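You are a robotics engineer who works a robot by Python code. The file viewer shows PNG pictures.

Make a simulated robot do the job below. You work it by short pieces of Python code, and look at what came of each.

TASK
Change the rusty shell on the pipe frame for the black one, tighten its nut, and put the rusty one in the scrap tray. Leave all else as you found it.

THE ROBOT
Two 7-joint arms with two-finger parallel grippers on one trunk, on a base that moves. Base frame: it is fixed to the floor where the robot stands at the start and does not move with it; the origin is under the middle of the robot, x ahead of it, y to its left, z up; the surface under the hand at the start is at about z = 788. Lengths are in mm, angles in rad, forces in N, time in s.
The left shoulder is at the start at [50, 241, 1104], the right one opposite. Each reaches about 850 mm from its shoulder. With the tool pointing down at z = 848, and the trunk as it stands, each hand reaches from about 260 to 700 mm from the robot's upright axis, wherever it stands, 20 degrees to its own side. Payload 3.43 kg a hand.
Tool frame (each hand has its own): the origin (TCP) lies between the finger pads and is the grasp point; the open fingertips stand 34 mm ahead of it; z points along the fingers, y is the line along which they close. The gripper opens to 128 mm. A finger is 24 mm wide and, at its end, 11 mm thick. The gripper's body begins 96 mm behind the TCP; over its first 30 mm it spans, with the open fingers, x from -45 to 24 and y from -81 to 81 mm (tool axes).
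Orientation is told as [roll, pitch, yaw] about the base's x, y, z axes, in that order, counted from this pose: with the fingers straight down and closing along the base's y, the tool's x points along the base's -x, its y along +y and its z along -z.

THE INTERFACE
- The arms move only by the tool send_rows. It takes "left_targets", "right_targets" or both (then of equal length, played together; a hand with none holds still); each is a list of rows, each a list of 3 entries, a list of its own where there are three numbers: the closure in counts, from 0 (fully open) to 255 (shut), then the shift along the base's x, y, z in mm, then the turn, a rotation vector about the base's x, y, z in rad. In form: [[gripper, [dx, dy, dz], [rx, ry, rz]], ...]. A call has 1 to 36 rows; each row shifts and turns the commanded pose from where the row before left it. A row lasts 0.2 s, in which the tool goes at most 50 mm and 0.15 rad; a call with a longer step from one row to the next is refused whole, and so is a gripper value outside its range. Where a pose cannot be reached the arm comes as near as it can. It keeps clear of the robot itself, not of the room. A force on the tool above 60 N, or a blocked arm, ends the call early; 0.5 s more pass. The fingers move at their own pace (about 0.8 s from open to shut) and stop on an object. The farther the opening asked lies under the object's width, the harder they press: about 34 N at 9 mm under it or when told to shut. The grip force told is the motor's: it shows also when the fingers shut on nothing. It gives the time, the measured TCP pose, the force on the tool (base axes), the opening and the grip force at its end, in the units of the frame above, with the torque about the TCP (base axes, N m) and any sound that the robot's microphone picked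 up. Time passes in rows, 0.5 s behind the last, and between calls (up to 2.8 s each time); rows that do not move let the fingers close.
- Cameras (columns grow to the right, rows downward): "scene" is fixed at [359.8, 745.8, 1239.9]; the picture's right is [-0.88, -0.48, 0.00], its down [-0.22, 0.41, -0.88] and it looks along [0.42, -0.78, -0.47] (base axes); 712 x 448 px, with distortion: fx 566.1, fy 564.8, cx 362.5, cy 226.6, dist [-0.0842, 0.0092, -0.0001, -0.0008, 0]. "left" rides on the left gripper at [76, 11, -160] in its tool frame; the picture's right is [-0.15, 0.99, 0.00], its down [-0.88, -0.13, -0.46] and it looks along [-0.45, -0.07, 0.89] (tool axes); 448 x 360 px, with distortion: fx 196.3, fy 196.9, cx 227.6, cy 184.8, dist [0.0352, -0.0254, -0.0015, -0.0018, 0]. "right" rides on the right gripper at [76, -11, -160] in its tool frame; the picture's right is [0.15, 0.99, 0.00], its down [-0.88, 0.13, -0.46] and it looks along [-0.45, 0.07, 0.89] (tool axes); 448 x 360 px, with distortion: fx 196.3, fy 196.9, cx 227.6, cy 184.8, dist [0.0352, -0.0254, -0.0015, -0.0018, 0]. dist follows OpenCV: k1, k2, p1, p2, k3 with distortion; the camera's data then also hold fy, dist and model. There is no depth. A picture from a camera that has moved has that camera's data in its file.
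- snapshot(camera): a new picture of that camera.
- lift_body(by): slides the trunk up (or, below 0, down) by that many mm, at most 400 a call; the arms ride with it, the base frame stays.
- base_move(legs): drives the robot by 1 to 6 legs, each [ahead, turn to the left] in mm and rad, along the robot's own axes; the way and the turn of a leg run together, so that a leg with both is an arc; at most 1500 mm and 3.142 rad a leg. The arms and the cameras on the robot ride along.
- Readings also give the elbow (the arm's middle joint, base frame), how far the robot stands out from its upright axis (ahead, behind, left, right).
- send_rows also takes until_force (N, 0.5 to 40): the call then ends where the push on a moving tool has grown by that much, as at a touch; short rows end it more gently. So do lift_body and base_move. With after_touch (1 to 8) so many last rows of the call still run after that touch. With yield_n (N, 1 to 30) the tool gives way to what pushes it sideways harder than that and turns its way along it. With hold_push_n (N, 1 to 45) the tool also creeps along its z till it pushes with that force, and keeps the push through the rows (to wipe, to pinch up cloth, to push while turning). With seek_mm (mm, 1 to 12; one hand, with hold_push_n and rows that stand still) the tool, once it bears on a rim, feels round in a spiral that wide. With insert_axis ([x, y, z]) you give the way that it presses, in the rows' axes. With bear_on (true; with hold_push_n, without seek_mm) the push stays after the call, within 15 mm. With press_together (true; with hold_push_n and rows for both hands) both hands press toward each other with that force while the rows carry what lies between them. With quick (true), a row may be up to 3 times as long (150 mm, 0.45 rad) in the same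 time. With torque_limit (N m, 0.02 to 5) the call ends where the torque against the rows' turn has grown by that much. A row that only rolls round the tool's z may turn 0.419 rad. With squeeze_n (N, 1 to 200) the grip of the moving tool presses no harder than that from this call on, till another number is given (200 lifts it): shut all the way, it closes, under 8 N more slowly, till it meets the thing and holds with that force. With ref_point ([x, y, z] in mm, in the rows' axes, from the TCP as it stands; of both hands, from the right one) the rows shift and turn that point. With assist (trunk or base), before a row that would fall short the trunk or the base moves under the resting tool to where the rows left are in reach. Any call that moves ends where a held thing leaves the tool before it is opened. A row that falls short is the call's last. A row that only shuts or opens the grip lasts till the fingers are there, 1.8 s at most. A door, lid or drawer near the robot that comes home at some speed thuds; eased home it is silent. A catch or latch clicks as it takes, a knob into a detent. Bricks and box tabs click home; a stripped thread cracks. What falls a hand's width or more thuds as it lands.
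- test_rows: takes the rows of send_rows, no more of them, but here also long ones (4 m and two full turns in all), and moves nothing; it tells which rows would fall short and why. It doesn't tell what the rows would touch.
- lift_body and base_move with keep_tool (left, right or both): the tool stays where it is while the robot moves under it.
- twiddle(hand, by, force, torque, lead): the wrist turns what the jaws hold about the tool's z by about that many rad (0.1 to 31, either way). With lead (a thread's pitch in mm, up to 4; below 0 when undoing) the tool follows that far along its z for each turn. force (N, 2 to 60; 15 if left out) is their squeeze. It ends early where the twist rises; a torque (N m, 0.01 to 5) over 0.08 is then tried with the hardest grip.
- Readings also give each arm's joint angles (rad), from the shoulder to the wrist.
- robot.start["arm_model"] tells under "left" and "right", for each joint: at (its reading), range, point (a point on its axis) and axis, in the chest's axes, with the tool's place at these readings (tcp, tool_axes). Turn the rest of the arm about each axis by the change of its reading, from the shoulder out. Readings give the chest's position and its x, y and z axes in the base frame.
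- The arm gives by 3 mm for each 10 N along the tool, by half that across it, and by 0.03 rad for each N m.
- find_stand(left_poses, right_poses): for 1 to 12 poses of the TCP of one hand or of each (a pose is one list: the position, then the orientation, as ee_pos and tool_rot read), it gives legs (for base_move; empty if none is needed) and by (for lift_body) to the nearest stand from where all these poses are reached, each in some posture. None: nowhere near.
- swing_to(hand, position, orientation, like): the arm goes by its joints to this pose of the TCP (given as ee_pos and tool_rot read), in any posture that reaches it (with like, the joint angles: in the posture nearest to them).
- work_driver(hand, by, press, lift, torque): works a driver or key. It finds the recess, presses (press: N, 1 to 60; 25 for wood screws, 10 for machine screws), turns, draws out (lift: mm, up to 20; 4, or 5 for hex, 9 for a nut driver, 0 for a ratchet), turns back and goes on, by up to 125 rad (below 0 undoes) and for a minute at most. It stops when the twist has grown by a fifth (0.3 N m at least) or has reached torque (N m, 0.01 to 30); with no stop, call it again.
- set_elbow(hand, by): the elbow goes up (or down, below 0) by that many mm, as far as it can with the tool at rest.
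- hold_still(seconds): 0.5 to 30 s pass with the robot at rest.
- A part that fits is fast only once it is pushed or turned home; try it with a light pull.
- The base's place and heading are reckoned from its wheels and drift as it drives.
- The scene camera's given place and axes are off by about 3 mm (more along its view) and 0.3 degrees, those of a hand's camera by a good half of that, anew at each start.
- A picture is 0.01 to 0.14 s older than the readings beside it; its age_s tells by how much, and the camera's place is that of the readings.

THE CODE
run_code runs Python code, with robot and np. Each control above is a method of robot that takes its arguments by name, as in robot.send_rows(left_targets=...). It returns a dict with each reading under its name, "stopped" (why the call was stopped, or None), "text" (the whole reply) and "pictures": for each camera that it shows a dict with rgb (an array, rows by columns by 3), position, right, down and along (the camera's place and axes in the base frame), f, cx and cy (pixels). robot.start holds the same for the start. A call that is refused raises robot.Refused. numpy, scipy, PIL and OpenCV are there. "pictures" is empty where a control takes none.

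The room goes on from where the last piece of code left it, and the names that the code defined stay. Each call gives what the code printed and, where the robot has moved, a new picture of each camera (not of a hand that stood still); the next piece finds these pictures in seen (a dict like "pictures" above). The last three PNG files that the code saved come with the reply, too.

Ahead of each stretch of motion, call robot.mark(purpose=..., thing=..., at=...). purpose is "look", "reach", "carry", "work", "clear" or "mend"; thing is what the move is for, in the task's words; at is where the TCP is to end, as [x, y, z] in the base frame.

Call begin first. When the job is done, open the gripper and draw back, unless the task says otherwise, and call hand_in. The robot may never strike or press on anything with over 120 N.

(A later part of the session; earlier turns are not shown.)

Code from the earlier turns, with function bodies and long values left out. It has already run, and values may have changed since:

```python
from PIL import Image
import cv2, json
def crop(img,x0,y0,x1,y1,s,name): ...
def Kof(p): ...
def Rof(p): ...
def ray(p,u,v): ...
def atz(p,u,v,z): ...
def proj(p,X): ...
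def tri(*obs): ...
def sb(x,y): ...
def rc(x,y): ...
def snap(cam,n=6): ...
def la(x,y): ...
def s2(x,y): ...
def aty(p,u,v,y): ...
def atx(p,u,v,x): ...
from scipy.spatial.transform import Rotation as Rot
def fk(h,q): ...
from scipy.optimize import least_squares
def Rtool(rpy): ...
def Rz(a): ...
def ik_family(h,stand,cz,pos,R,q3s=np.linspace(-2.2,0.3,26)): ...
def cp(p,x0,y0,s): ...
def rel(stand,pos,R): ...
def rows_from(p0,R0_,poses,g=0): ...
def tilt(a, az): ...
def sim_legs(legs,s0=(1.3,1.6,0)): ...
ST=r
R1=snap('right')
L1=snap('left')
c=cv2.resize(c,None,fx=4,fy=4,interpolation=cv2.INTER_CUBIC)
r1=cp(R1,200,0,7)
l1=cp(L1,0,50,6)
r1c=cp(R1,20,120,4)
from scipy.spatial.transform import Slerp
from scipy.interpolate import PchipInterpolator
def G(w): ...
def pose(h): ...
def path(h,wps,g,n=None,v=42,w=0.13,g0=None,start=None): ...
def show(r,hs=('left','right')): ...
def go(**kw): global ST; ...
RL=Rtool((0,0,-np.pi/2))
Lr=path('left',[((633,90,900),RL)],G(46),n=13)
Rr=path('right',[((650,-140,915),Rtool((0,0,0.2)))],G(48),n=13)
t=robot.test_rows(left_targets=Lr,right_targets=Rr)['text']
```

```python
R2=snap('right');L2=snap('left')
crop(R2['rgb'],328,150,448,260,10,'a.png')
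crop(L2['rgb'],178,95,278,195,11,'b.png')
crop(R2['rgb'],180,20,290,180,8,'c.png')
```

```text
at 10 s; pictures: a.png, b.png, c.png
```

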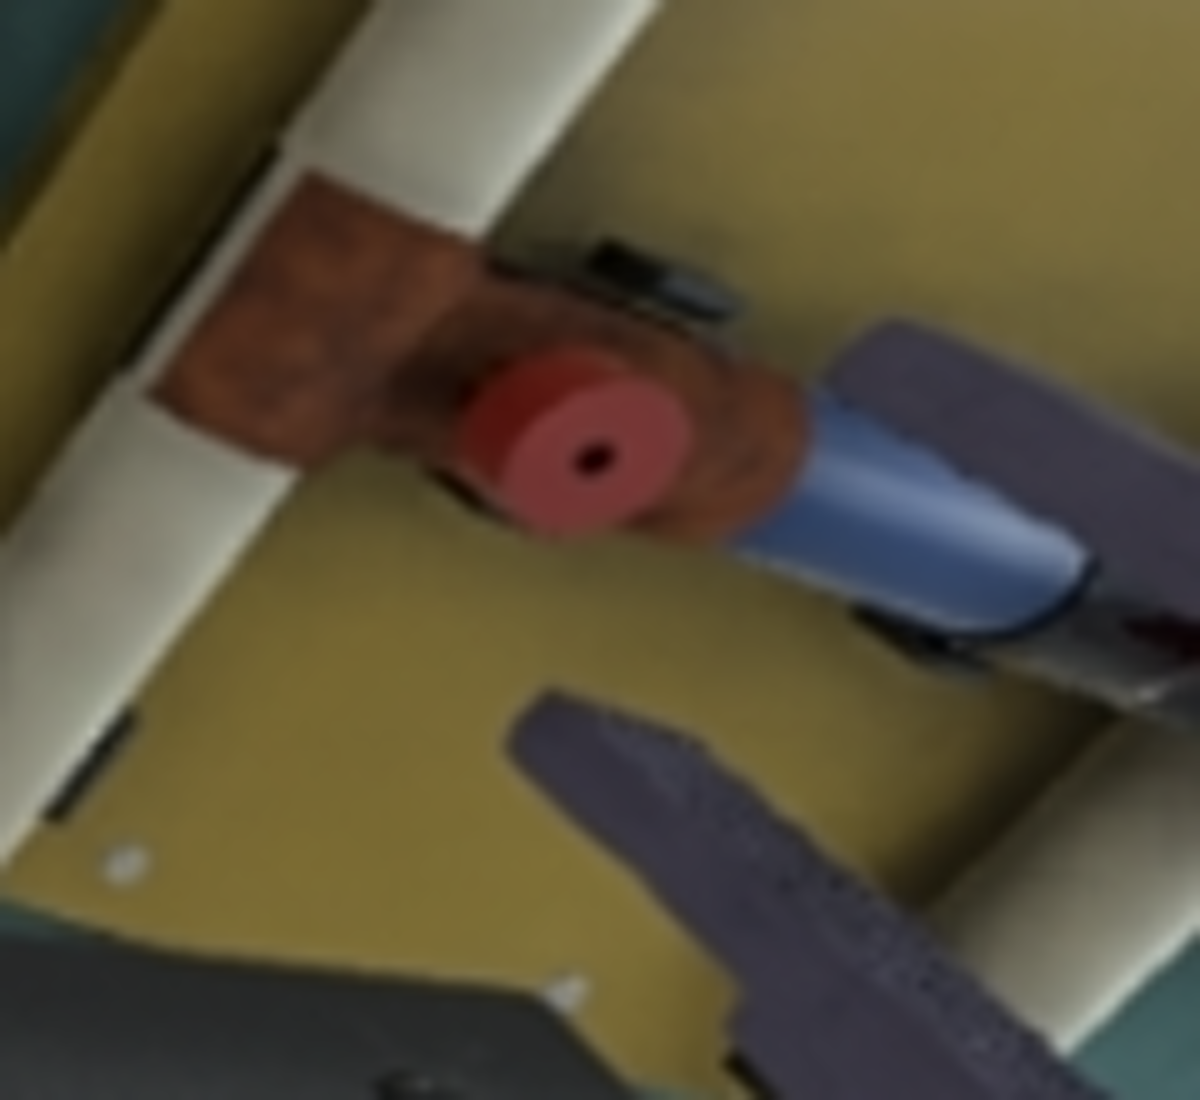

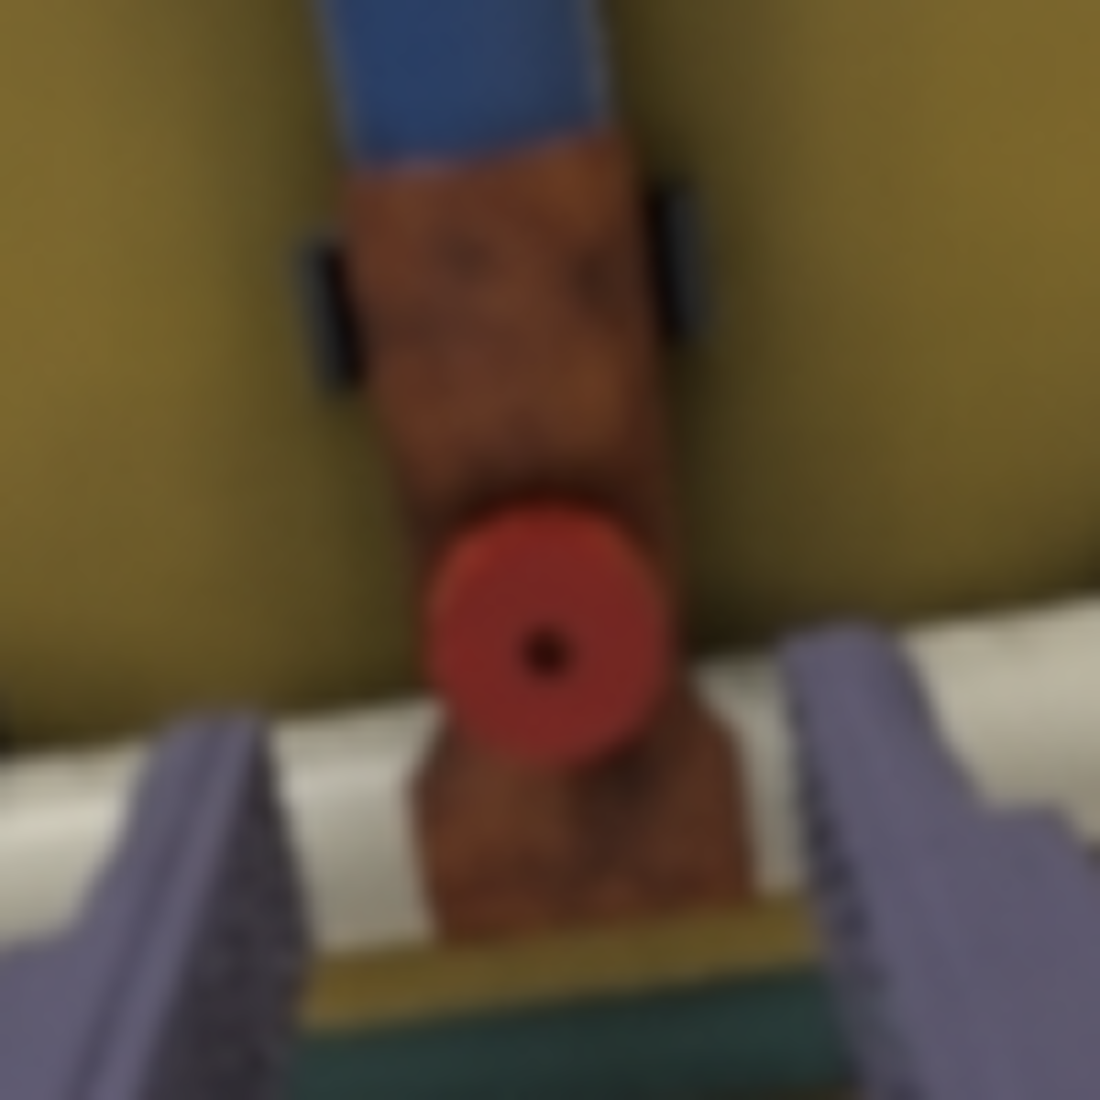

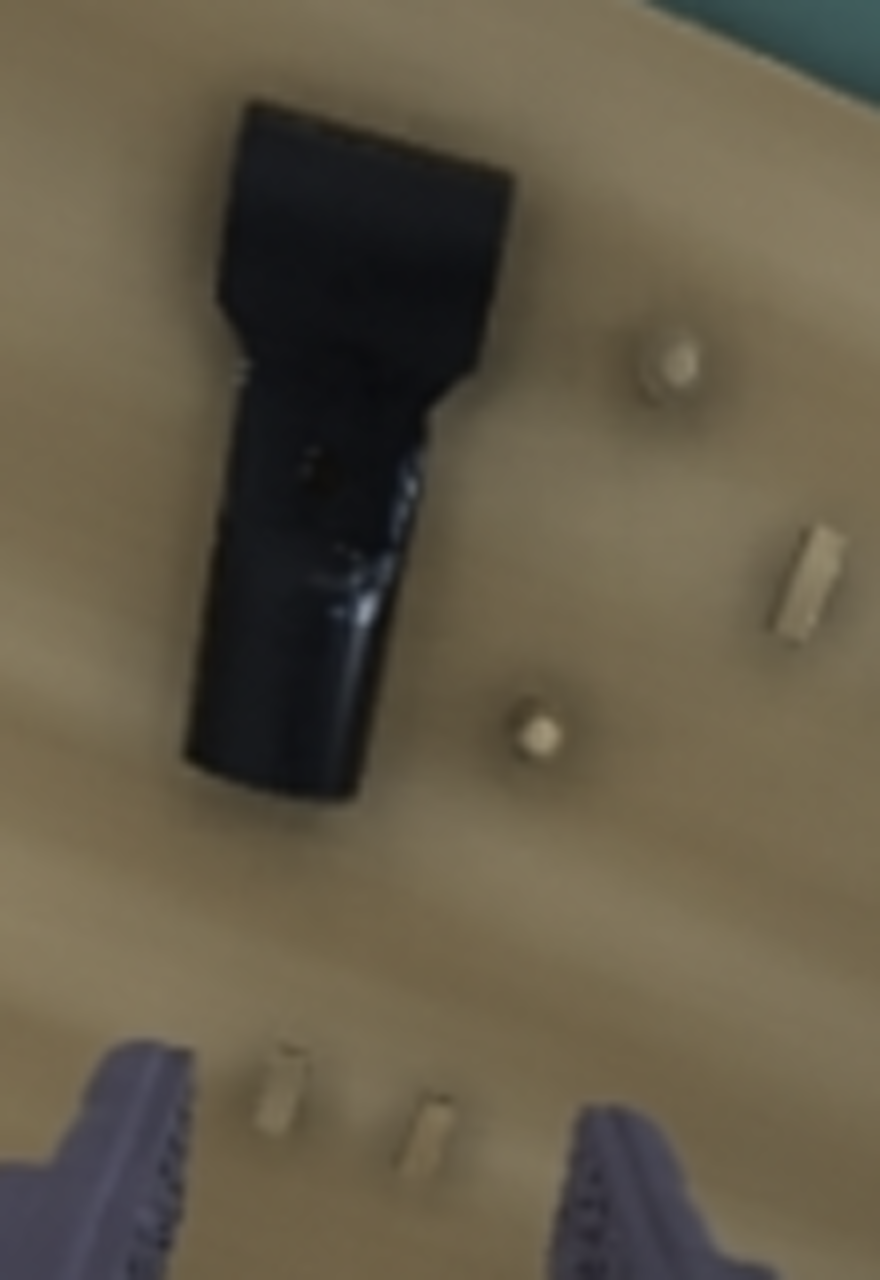

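```python
r2=cp(R2,328,150,10);l2=cp(L2,178,95,11);r2c=cp(R2,180,20,8)
print('nut',tri(r2(594,457),l2(545,653)))
print('nut RR',tri(r2(594,457),r1(387,45)),'LL',tri(l2(545,653),l1(35,849)))
print('all',tri(r2(594,457),r1(387,45),l2(545,653),l1(35,849)))
def overlay(p,x0,y0,x1,y1,s,name,lines=(),gain=1):
    c=cv2.resize(p['rgb'][y0:y1,x0:x1],None,fx=s,fy=s,interpolation=cv2.INTER_CUBIC)
    if gain!=1: c=(255*(c/255.)**(1/gain)).astype(np.uint8)
    c=np.ascontiguousarray(c)
    for X,col in lines:
        uv=(proj(p,X)+.5-[x0,y0])*s-.5
        cv2.polylines(c,[np.round(uv).astype(np.int32)],False,col,1,cv2.LINE_AA)
    Image.fromarray(c).save(name)
def circ(c,r): a=np.linspace(0,2*np.pi,40); return np.array(c)+np.c_[r*np.cos(a),r*np.sin(a),0*a]
def tips(h,st=None):
    st=st or ST;p=np.array(st[h+'_ee_pos']);R=Rtool(st[h+'_tool_rot']);w=st[h+'_gripper_width']/2;out=[]
    for s in(1,-1):
        q=np.array([[12,s*w,0],[12,s*w,34],[12,s*(w+11),34],[-12,s*(w+11),34],[-12,s*w,34],[-12,s*w,0],[-12,s*w,34],[12,s*w,34]])
        out.append((p+q@R.T,(0,255,0)))
    return out
N=tri(r2(594,457),l2(545,653))[0]
ls=tips('left')+[(circ(N,12.5),(255,255,0)),(circ(N-[0,0,10],12.5),(0,255,255))]
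overlay(R2,328,150,448,260,10,'a.png',ls);overlay(L2,178,120,278,210,11,'b.png',ls)
# black shell, right camera twice
print('black corner',tri(r2c(355,797),(R1,90,9)))
for z in (788,791): print(z,[atz(*r2c(*q),z) for q in [(184,762),(355,797),(245,358),(430,412),(249,99),(516,175)]])
print(atz(*r2c(320,472),793))
print('screw',tri(r2(126,864),(L2,312.5,110)),tri((R2,434.5,118),(L2,141,136)))
```

```text
nut (array([633.69,  91.54, 832.74]), [0.5, 0.5])
nut RR (array([633.06,  91.48, 833.49]), [1.1, 1.1]) LL (array([632.91,  95.49, 845.2 ]), [1.0, 1.0])
all (array([633.16,  90.29, 837.58]), [2.8, 1.3, 2.8, 3.4])
black corner (array([ 620.27, -155.48,  788.49]), [1.9, 1.9])
788 [array([ 626.61, -186.13,  788.  ]), array([ 621.92, -156.6 ,  788.  ]), array([ 567.07, -193.76,  788.  ]), array([ 563.96, -164.44,  788.  ]), array([ 536.6 , -202.67,  788.  ]), array([ 531.65, -163.  ,  788.  ])]
791 [array([ 626.1 , -185.93,  791.  ]), array([ 621.47, -156.71,  791.  ]), array([ 567.18, -193.47,  791.  ]), array([ 564.11, -164.46,  791.  ]), array([ 537.04, -202.29,  791.  ]), array([ 532.14, -163.04,  791.  ])]
[ 577.57 -177.82  793.  ]
screw (array([747.53, 118.97, 786.9 ]), [1.2, 1.2]) (array([519.79, 118.51, 788.8 ]), [1.3, 1.3])
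at 10 s; pictures: a.png, b.png
```

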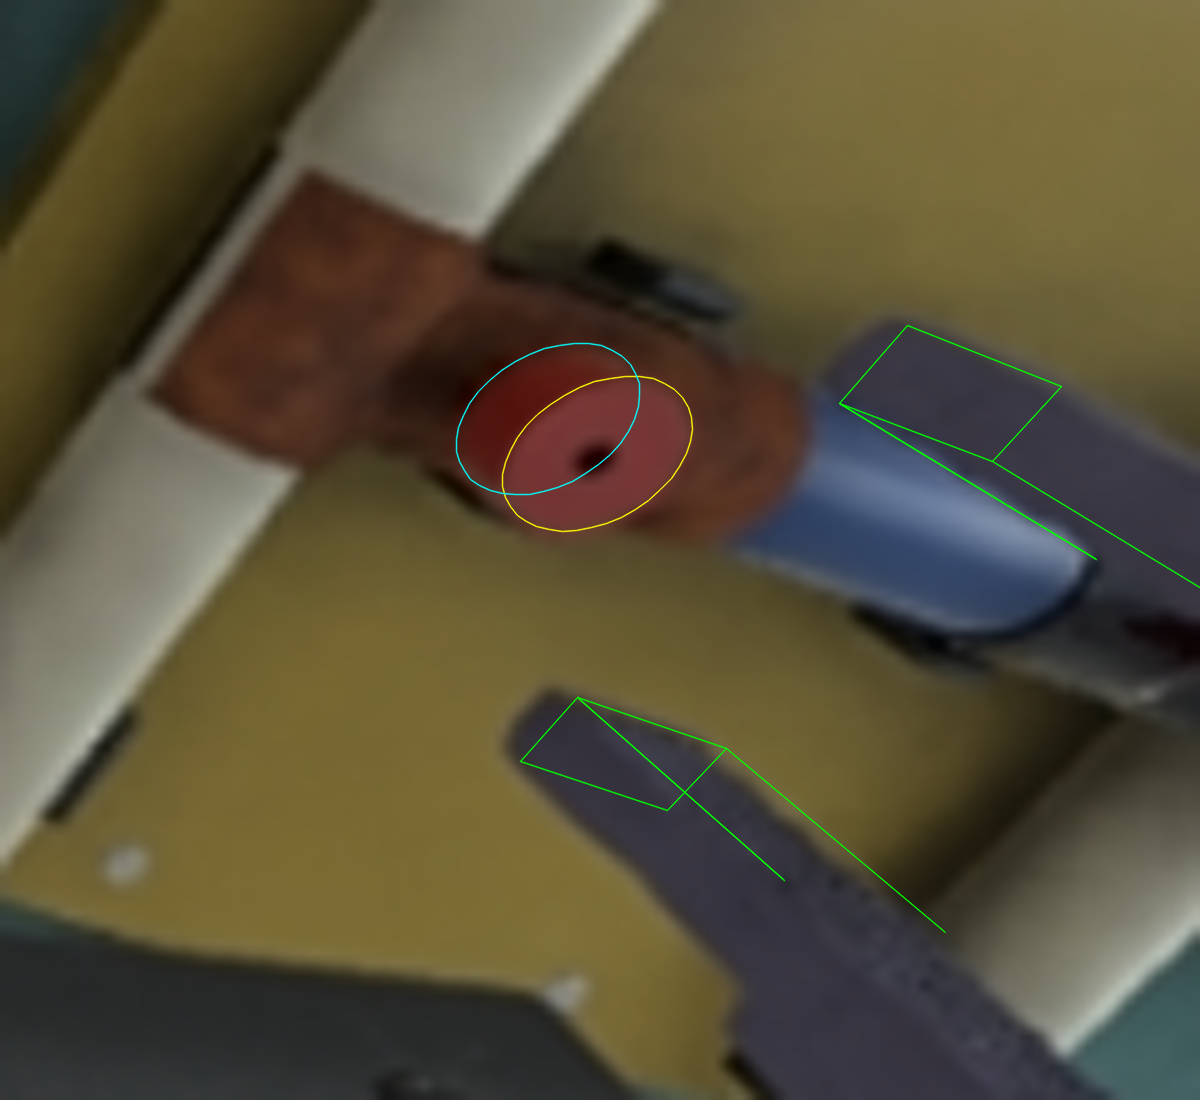

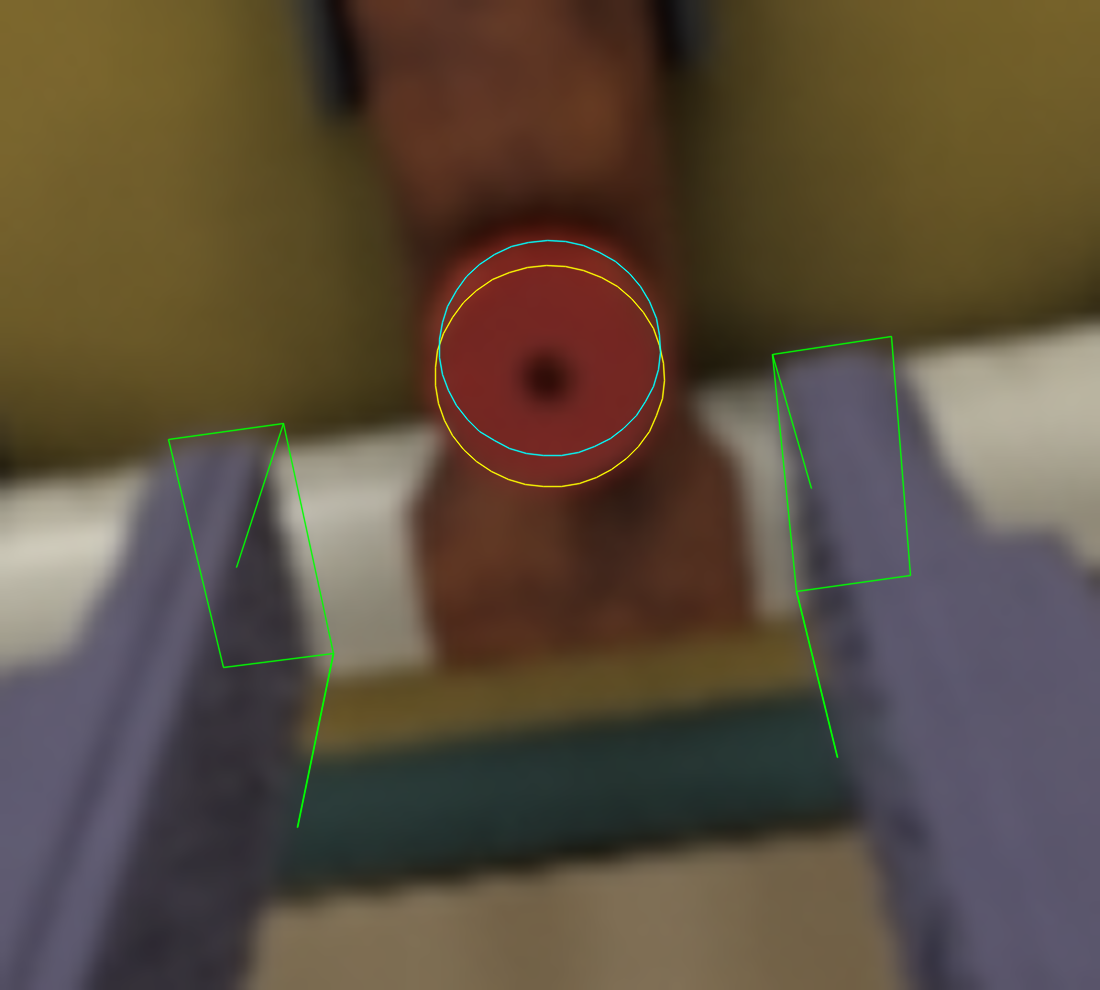

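```python
print('nut corr',tri(r2(606,464),l2(554,646)))
# white pipe silhouettes
obs=[(r2(375,0),1),(r2(0,540),1),(r2(660,0),-1),(r2(140,700),-1),(l2(100,745),-1),(l2(1000,612),-1),(l2(370,950),1),(l2(780,893),1),(r1(172,300),1),(r1(302,300),-1),(r1(181,660),1),(r1(298,660),-1)]
def f(v):
    a=np.array([1,v[2],0]);c=np.array([634,v[0],v[1]]);out=[]
    for o_,s in obs:
        o,d=ray(*o_);n=np.cross(a,d);n/=np.linalg.norm(n);out.append(np.dot(c-o,n)-s*v[3])
    return out
s=least_squares(f,[63,810,0,14]);print(s.x,s.fun)
print('hook corners',tri(r2(308,168),l2(440,947)),tri(r2(146,397),l2(757,900)))
print('sleeve end corners',tri(r2(770,365),l2(345,180)))
print('cradle',tri(r2(606,240),l2(335,392)),tri(r2(742,303),l2(305,242)))
# scene: nut top against pipe top
obs=[(sb(600,425),1),(sb(590,490),-1),(sb(880,493),1),(sb(820,553),-1),(rc(872,370),1),(rc(935,370),-1)]
s=least_squares(lambda v:f([v[0],v[1],0.012,v[2]]),[63,810,14]);print(s.x,s.fun)
```

```text
nut corr (array([634.31,  92.64, 833.83]), [0.1, 0.1])
[ 62.61 803.08   0.02  14.87] [-0.2   0.36  0.56 -0.06 -0.56  0.05  0.59  0.88 -1.16 -0.33 -0.33  0.48]
hook corners (array([613.73,  46.46, 808.28]), [1.0, 1.0]) (array([654.2 ,  47.08, 807.63]), [0.2, 0.2])
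sleeve end corners (array([618.06, 138.69, 802.34]), [0.6, 0.6])
cradle (array([610.97, 113.56, 788.78]), [0.8, 0.8]) (array([611.67, 132.29, 797.39]), [0.5, 0.5])
[ 61.67 807.03  13.09] [-0.37  0.59  0.19 -0.43  0.17 -0.17]
at 10 s; pictures: none, as the robot has not moved
```

```python
robot.mark(purpose="reach",thing="nut on the rusty shell",at=[634.3,92.6,859.5])
r=go(left_targets=path('left',[((634.3,92.6,859.5),RL)],G(35),n=4))
R3=snap('right',4);L3=snap('left',4)
N=np.array([634.3,92.6,834])
ls=tips('left')+[(circ(N,12.5),(255,255,0)),(circ(N-[0,0,10],12.5),(0,255,255))]
overlay(R3,328,150,448,260,10,'a.png',ls);overlay(L3,178,120,278,210,11,'b.png',ls)
```

```text
t 11.7
left_ee_pos [634.7, 91.1, 858.8]
left_tool_rot [0.006, 0.005, -1.577]
left_force [0.3, 0.5, -0.4]
left_wrist_torque [0.02, -0.03, 0.01]
left_gripper_width 34.8
left_gripper_force 0.0
left_elbow [642.2, 389.7, 1080.4]
left_joint angles [1.491, -0.148, -1.517, 1.358, 1.475, -1.621, 0.086]
* left joints allow a turn about the tool's z of [2.967, -2.967]
stopped None | stands [496.0, 280.0, 299.0, 577.0] chest [263.6, 274.5, 1106.1]
at 12 s; pictures: scene, left, a.png, b.png
```

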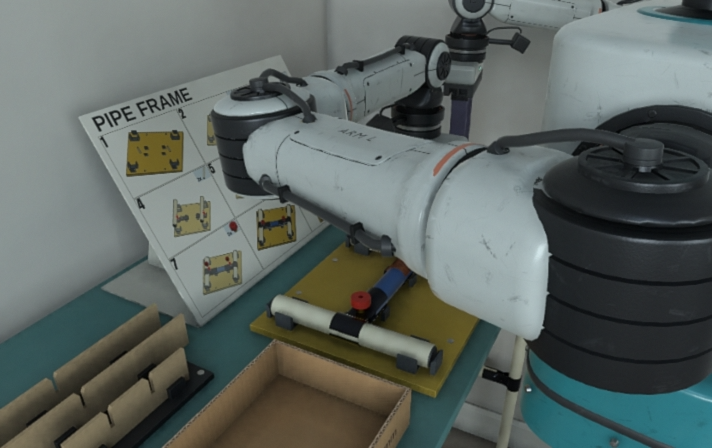

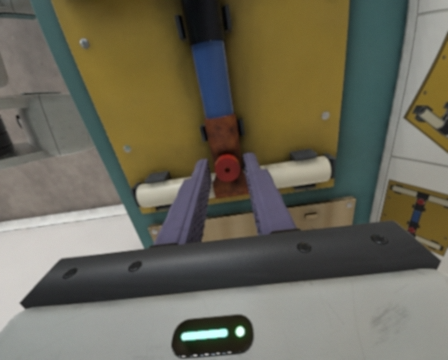

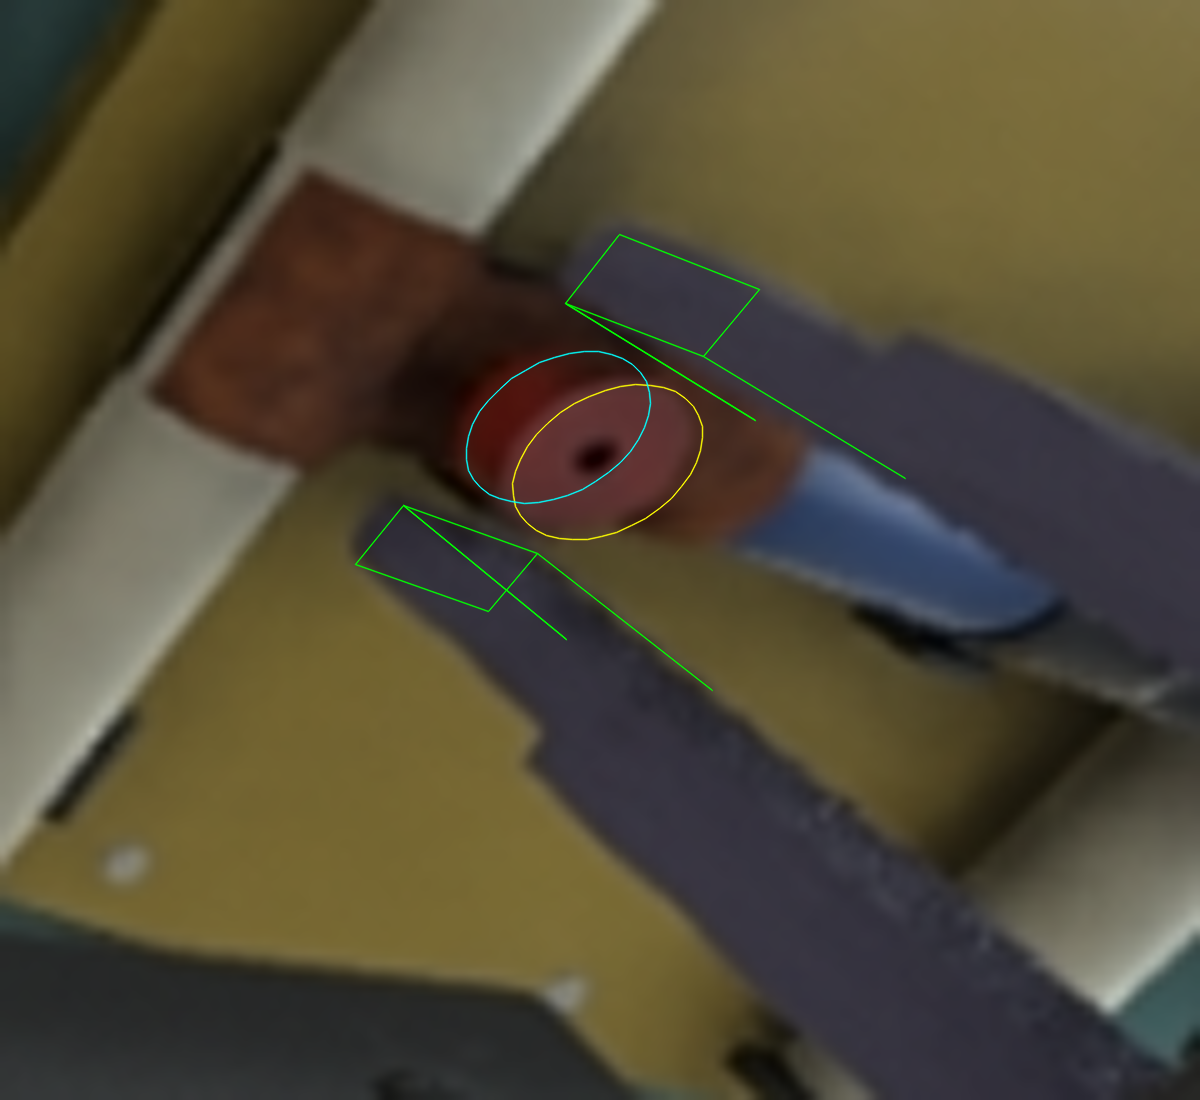

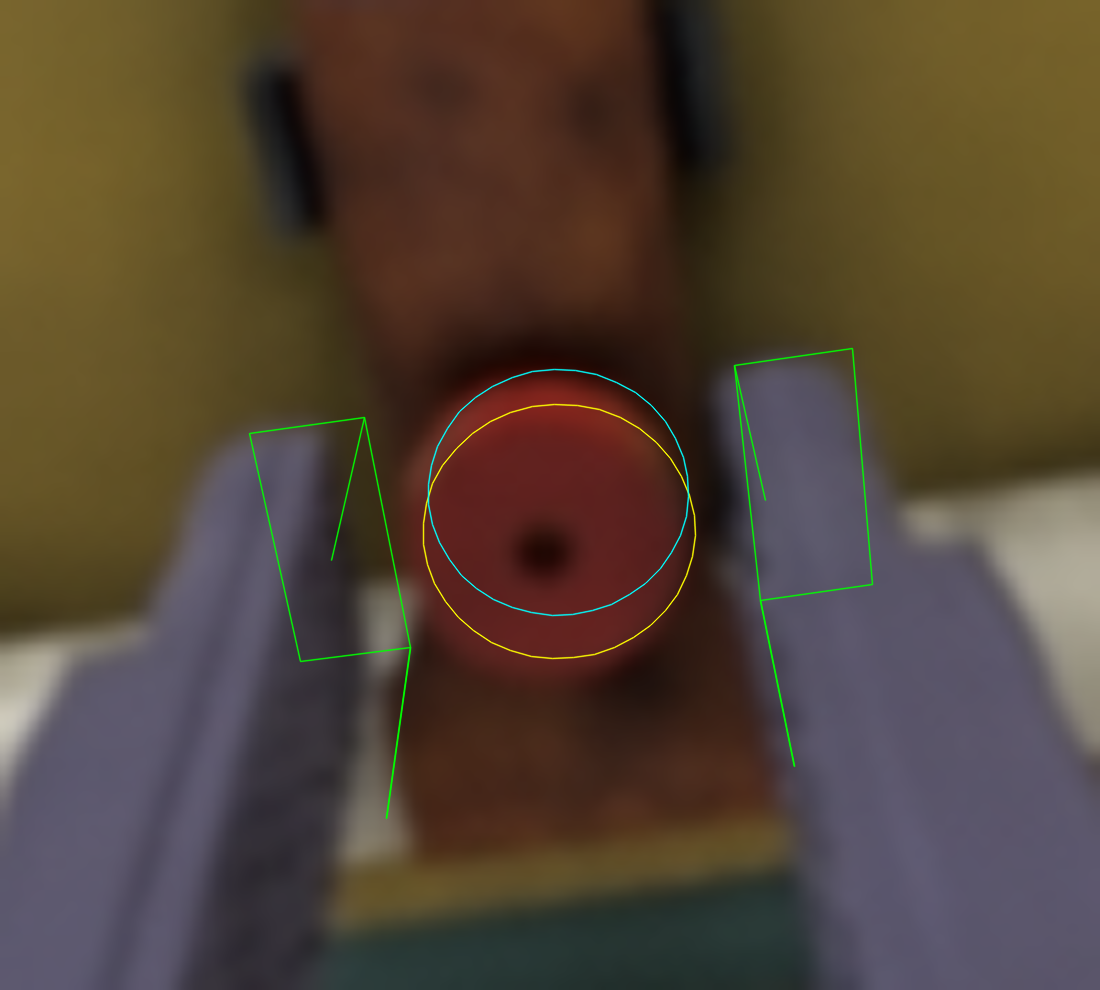

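```python
robot.mark(purpose="work",thing="nut on the rusty shell",at=[634.3,92.3,866])
r=robot.twiddle(hand='left',by=-31,force=15,torque=1.5,lead=-1.0);ST=r
print(r['text'])
R4=snap('right',4);L4=snap('left',4)
ls=tips('left')+[(circ(N,12.5),(255,255,0))]
overlay(R4,328,150,448,260,8,'a.png',ls);overlay(L4,178,120,278,210,9,'b.png',ls)
```

```text
t: 74.9
left_ee_pos: [634.3, 91.5, 864.0]
left_tool_rot: [0.005, 0.0, 0.426]
left_force: [0.4, 0.4, 0.4]
left_mean force: [-0.41, 0.07, -2.14]
left_wrist_torque: [-0.02, 0.02, 0.01]
left_gripper_width: 37.8
left_gripper_force: 0.1
left_joint angles: [1.262, -0.194, -1.234, 1.354, 1.175, -1.876, 2.025]
left_elbow: [623.6, 379.8, 1017.3]
right_ee_pos: [652.2, -140.1, 915.4]
right_tool_rot: [-0.002, 0.0, 0.201]
right_force: [0.3, -0.1, -0.6]
right_mean force: [0.05, -0.1, -0.06]
right_wrist_torque: [-0.01, 0.04, 0.0]
right_gripper_width: 48.5
right_gripper_force: 0.1
right_joint angles: [1.578, 1.126, -1.429, 1.78, 1.604, -1.716, 0.295]
right_elbow: [378.2, -262.1, 1109.8]
trunk travel left (down, up): [-275.0, 126.0]
robot x, y, heading: [265.3, 274.2, -0.171]
stands out: [496.0, 280.0, 301.0, 577.0]
chest position: [264.4, 274.8, 1104.6]
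chest axes: [[0.9869, -0.1612, 0.0], [0.1612, 0.9869, 0.0], [0.0, 0.0, 1.0]]
fingers rolled: -23.981
strokes: 11
at 75 s; pictures: scene, left, a.png, b.png
```

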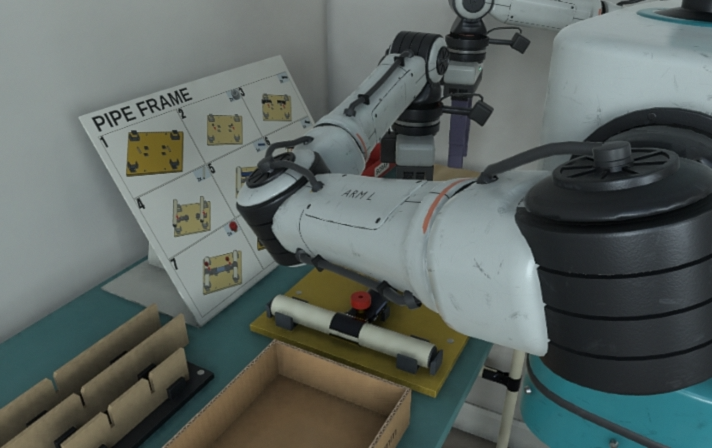

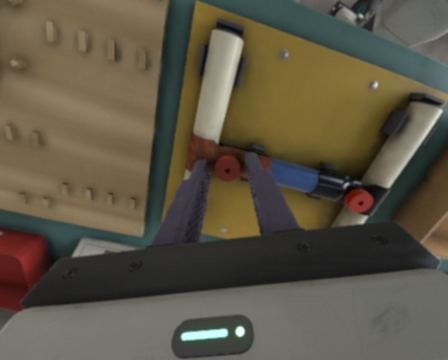

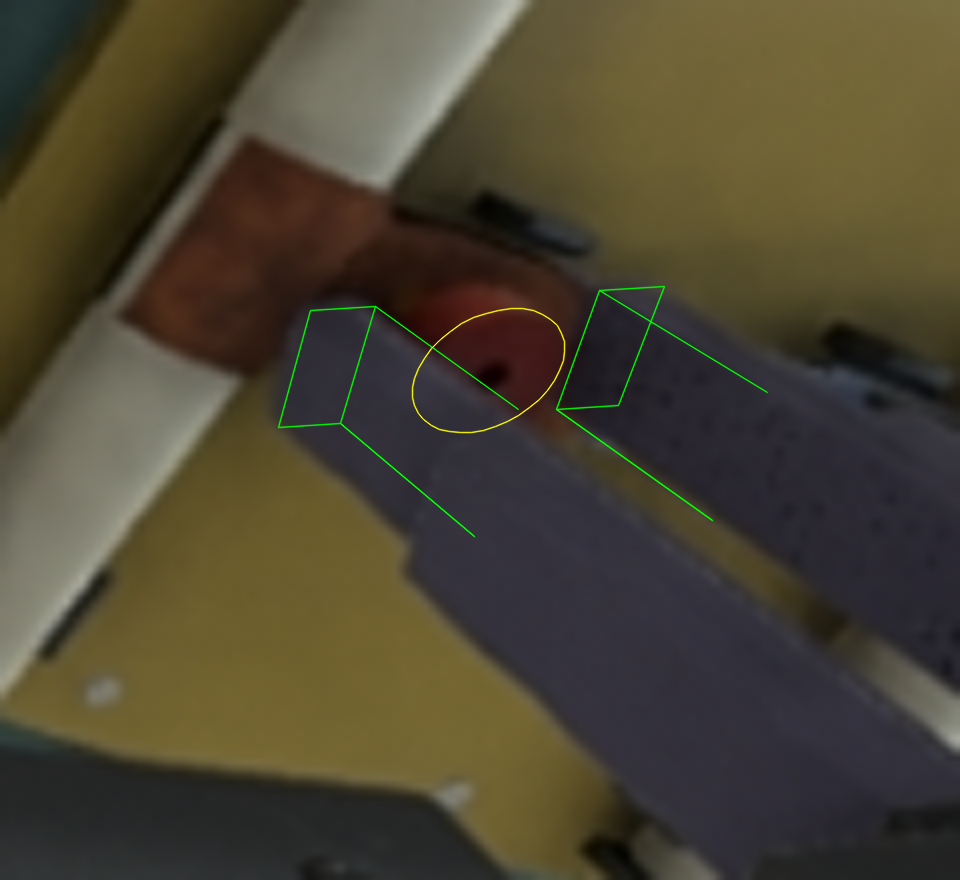

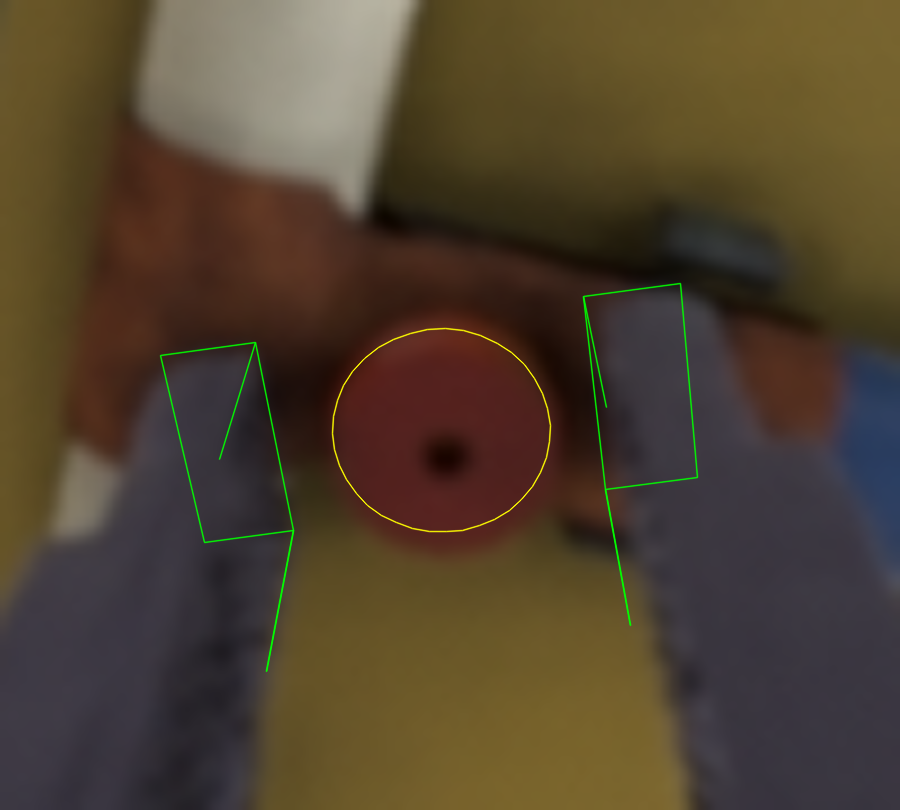

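```python
r=robot.twiddle(hand='left',by=-31,force=15,torque=1.5,lead=-1.0);ST=r
show(r,['left']); print(r['text'][-300:])
R5=snap('right',4);L5=snap('left',4)
ls=tips('left')+[(circ(N,12.5),(255,255,0))]
overlay(R5,328,150,448,260,8,'a.png',ls);overlay(L5,178,120,278,210,9,'b.png',ls)
```

```text
t 110.1
left_ee_pos [634.3, 91.9, 870.8]
left_tool_rot [0.008, -0.012, 1.131]
left_force [-0.2, 0.4, 0.1]
left_wrist_torque [0.0, 0.03, 0.05]
left_gripper_width 23.7
left_gripper_force 13.1
left_elbow [624.2, 373.5, 1019.4]
left_joint angles [1.279, -0.206, -1.227, 1.34, 1.187, -1.895, 2.728]
* fingers rolled -13.265
* strokes 7
stopped it has come off its thread and is still held | stands [496.0, 280.0, 301.0, 577.0] chest [264.1, 274.6, 1102.7]
.0, 127.0]
robot x, y, heading: [265.3, 274.2, -0.171]
stands out: [496.0, 280.0, 301.0, 577.0]
chest position: [264.1, 274.6, 1102.7]
chest axes: [[0.9869, -0.1612, 0.0], [0.1612, 0.9869, 0.0], [0.0, 0.0, 1.0]]
fingers rolled: -13.265
strokes: 7
stopped: it has come off its thread and is still held
at 110 s; pictures: scene, left, a.png, b.png
```

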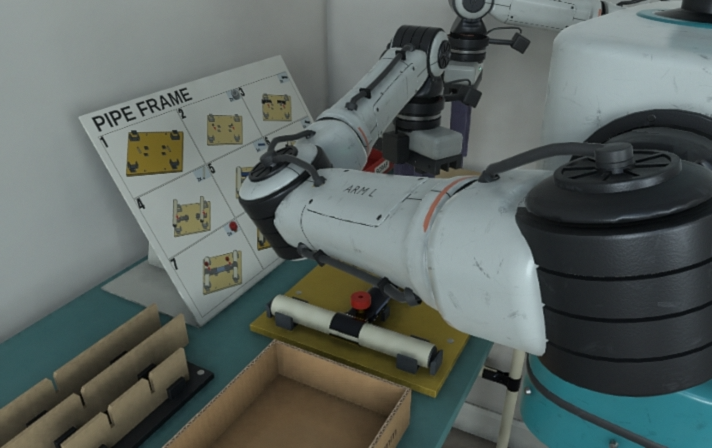

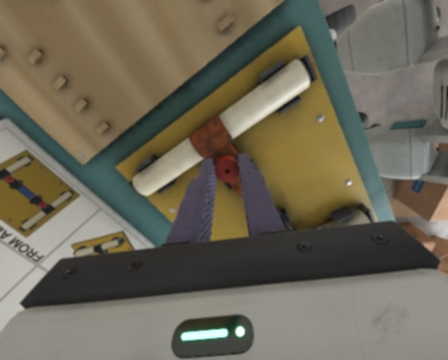

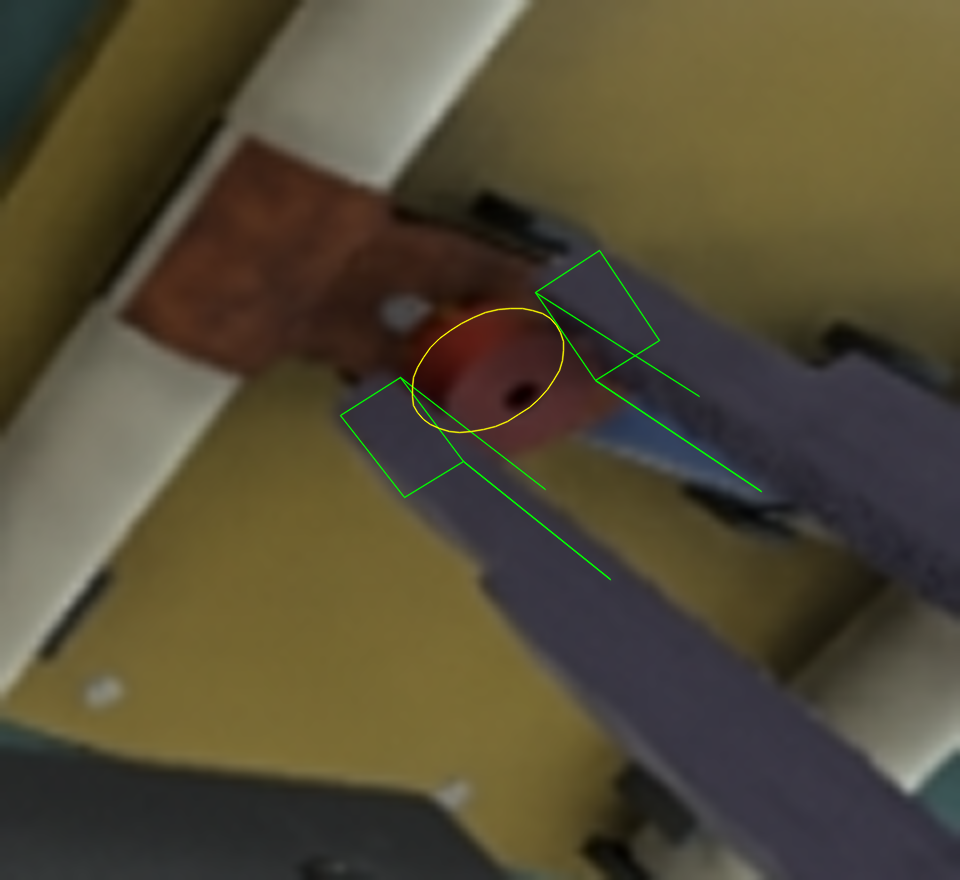

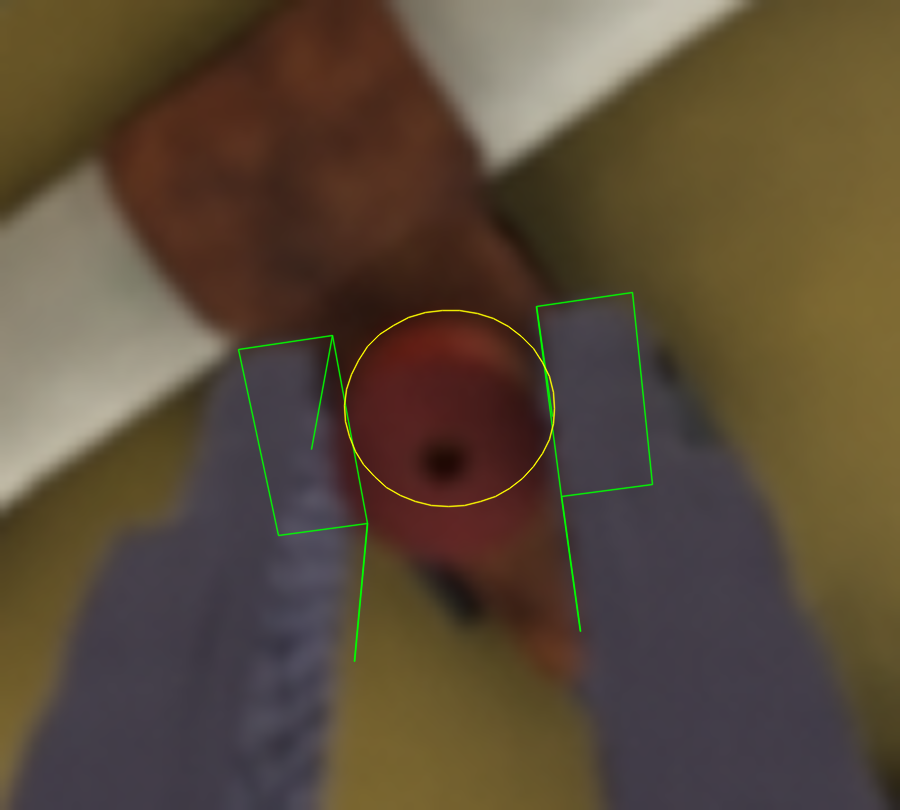

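```python
NUT_OFF=(np.array(ST['left_ee_pos']),np.array(ST['left_tool_rot']))
YF=np.pi/2+0.012
Lr=path('left',[((634.3,92.5,895),None),((625,335,905),Rtool((0,0,-0.2)))],255,n=14)
Rr=[[G(48),[0,0,0],[0,0,0]]]*2+path('right',[((634,100,875),Rtool((0,0,YF)))],G(40),n=12)
print([round(np.linalg.norm(a[2]),3) for a in Lr],[round(np.linalg.norm(a[2]),3) for a in Rr])
t=robot.test_rows(left_targets=Lr,right_targets=Rr)['text'];print(t)
if t.startswith('every'):
    robot.mark(purpose="reach",thing="rusty shell",at=[634,100,838])
    go(left_targets=Lr,right_targets=Rr,squeeze_n=18)
    R6=snap('right');L6=snap('left')
    overlay(R6,178,110,278,210,11,'a.png',tips('right'));overlay(L6,0,130,130,250,9,'b.png',tips('right'))
```

```text
[np.float64(0.0), np.float64(0.077), np.float64(0.112), np.float64(0.112), np.float64(0.112), np.float64(0.112), np.float64(0.112), np.float64(0.112), np.float64(0.112), np.float64(0.112), np.float64(0.112), np.float64(0.112), np.float64(0.084), np.float64(0.045)] [np.float64(0.0), np.float64(0.0), np.float64(0.066), np.float64(0.112), np.float64(0.132), np.float64(0.132), np.float64(0.132), np.float64(0.132), np.float64(0.132), np.float64(0.132), np.float64(0.132), np.float64(0.132), np.float64(0.099), np.float64(0.053)]
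every row is in reach
t 113.3
left_ee_pos [623.6, 334.4, 906.1]
left_tool_rot [0.005, 0.002, -0.201]
left_force [0.2, 0.4, -0.3]
left_wrist_torque [-0.02, 0.01, -0.04]
left_gripper_width 23.7
left_gripper_force 16.6
left_elbow [634.3, 625.8, 1087.6]
left_joint angles [1.489, 0.639, -1.347, 2.157, 1.618, -1.758, 1.477]
right_ee_pos [634.2, 100.0, 875.4]
right_tool_rot [0.004, 0.004, 1.584]
right_force [-0.1, -0.8, -0.4]
right_wrist_torque [0.0, 0.0, -0.02]
right_gripper_width 40.3
right_gripper_force 0.0
right_elbow [509.4, -172.4, 1087.5]
right_joint angles [1.515, 0.606, -1.482, 1.984, 1.553, -1.646, -0.37]
* left joints allow a turn about the tool's z of [4.363, -1.571]
* right joints allow a turn about the tool's z of [3.316, -2.618]
stopped None | stands [461.0, 280.0, 474.0, 461.0] chest [264.0, 274.4, 1103.2]
at 113 s; pictures: scene, right, left, a.png, b.png
```

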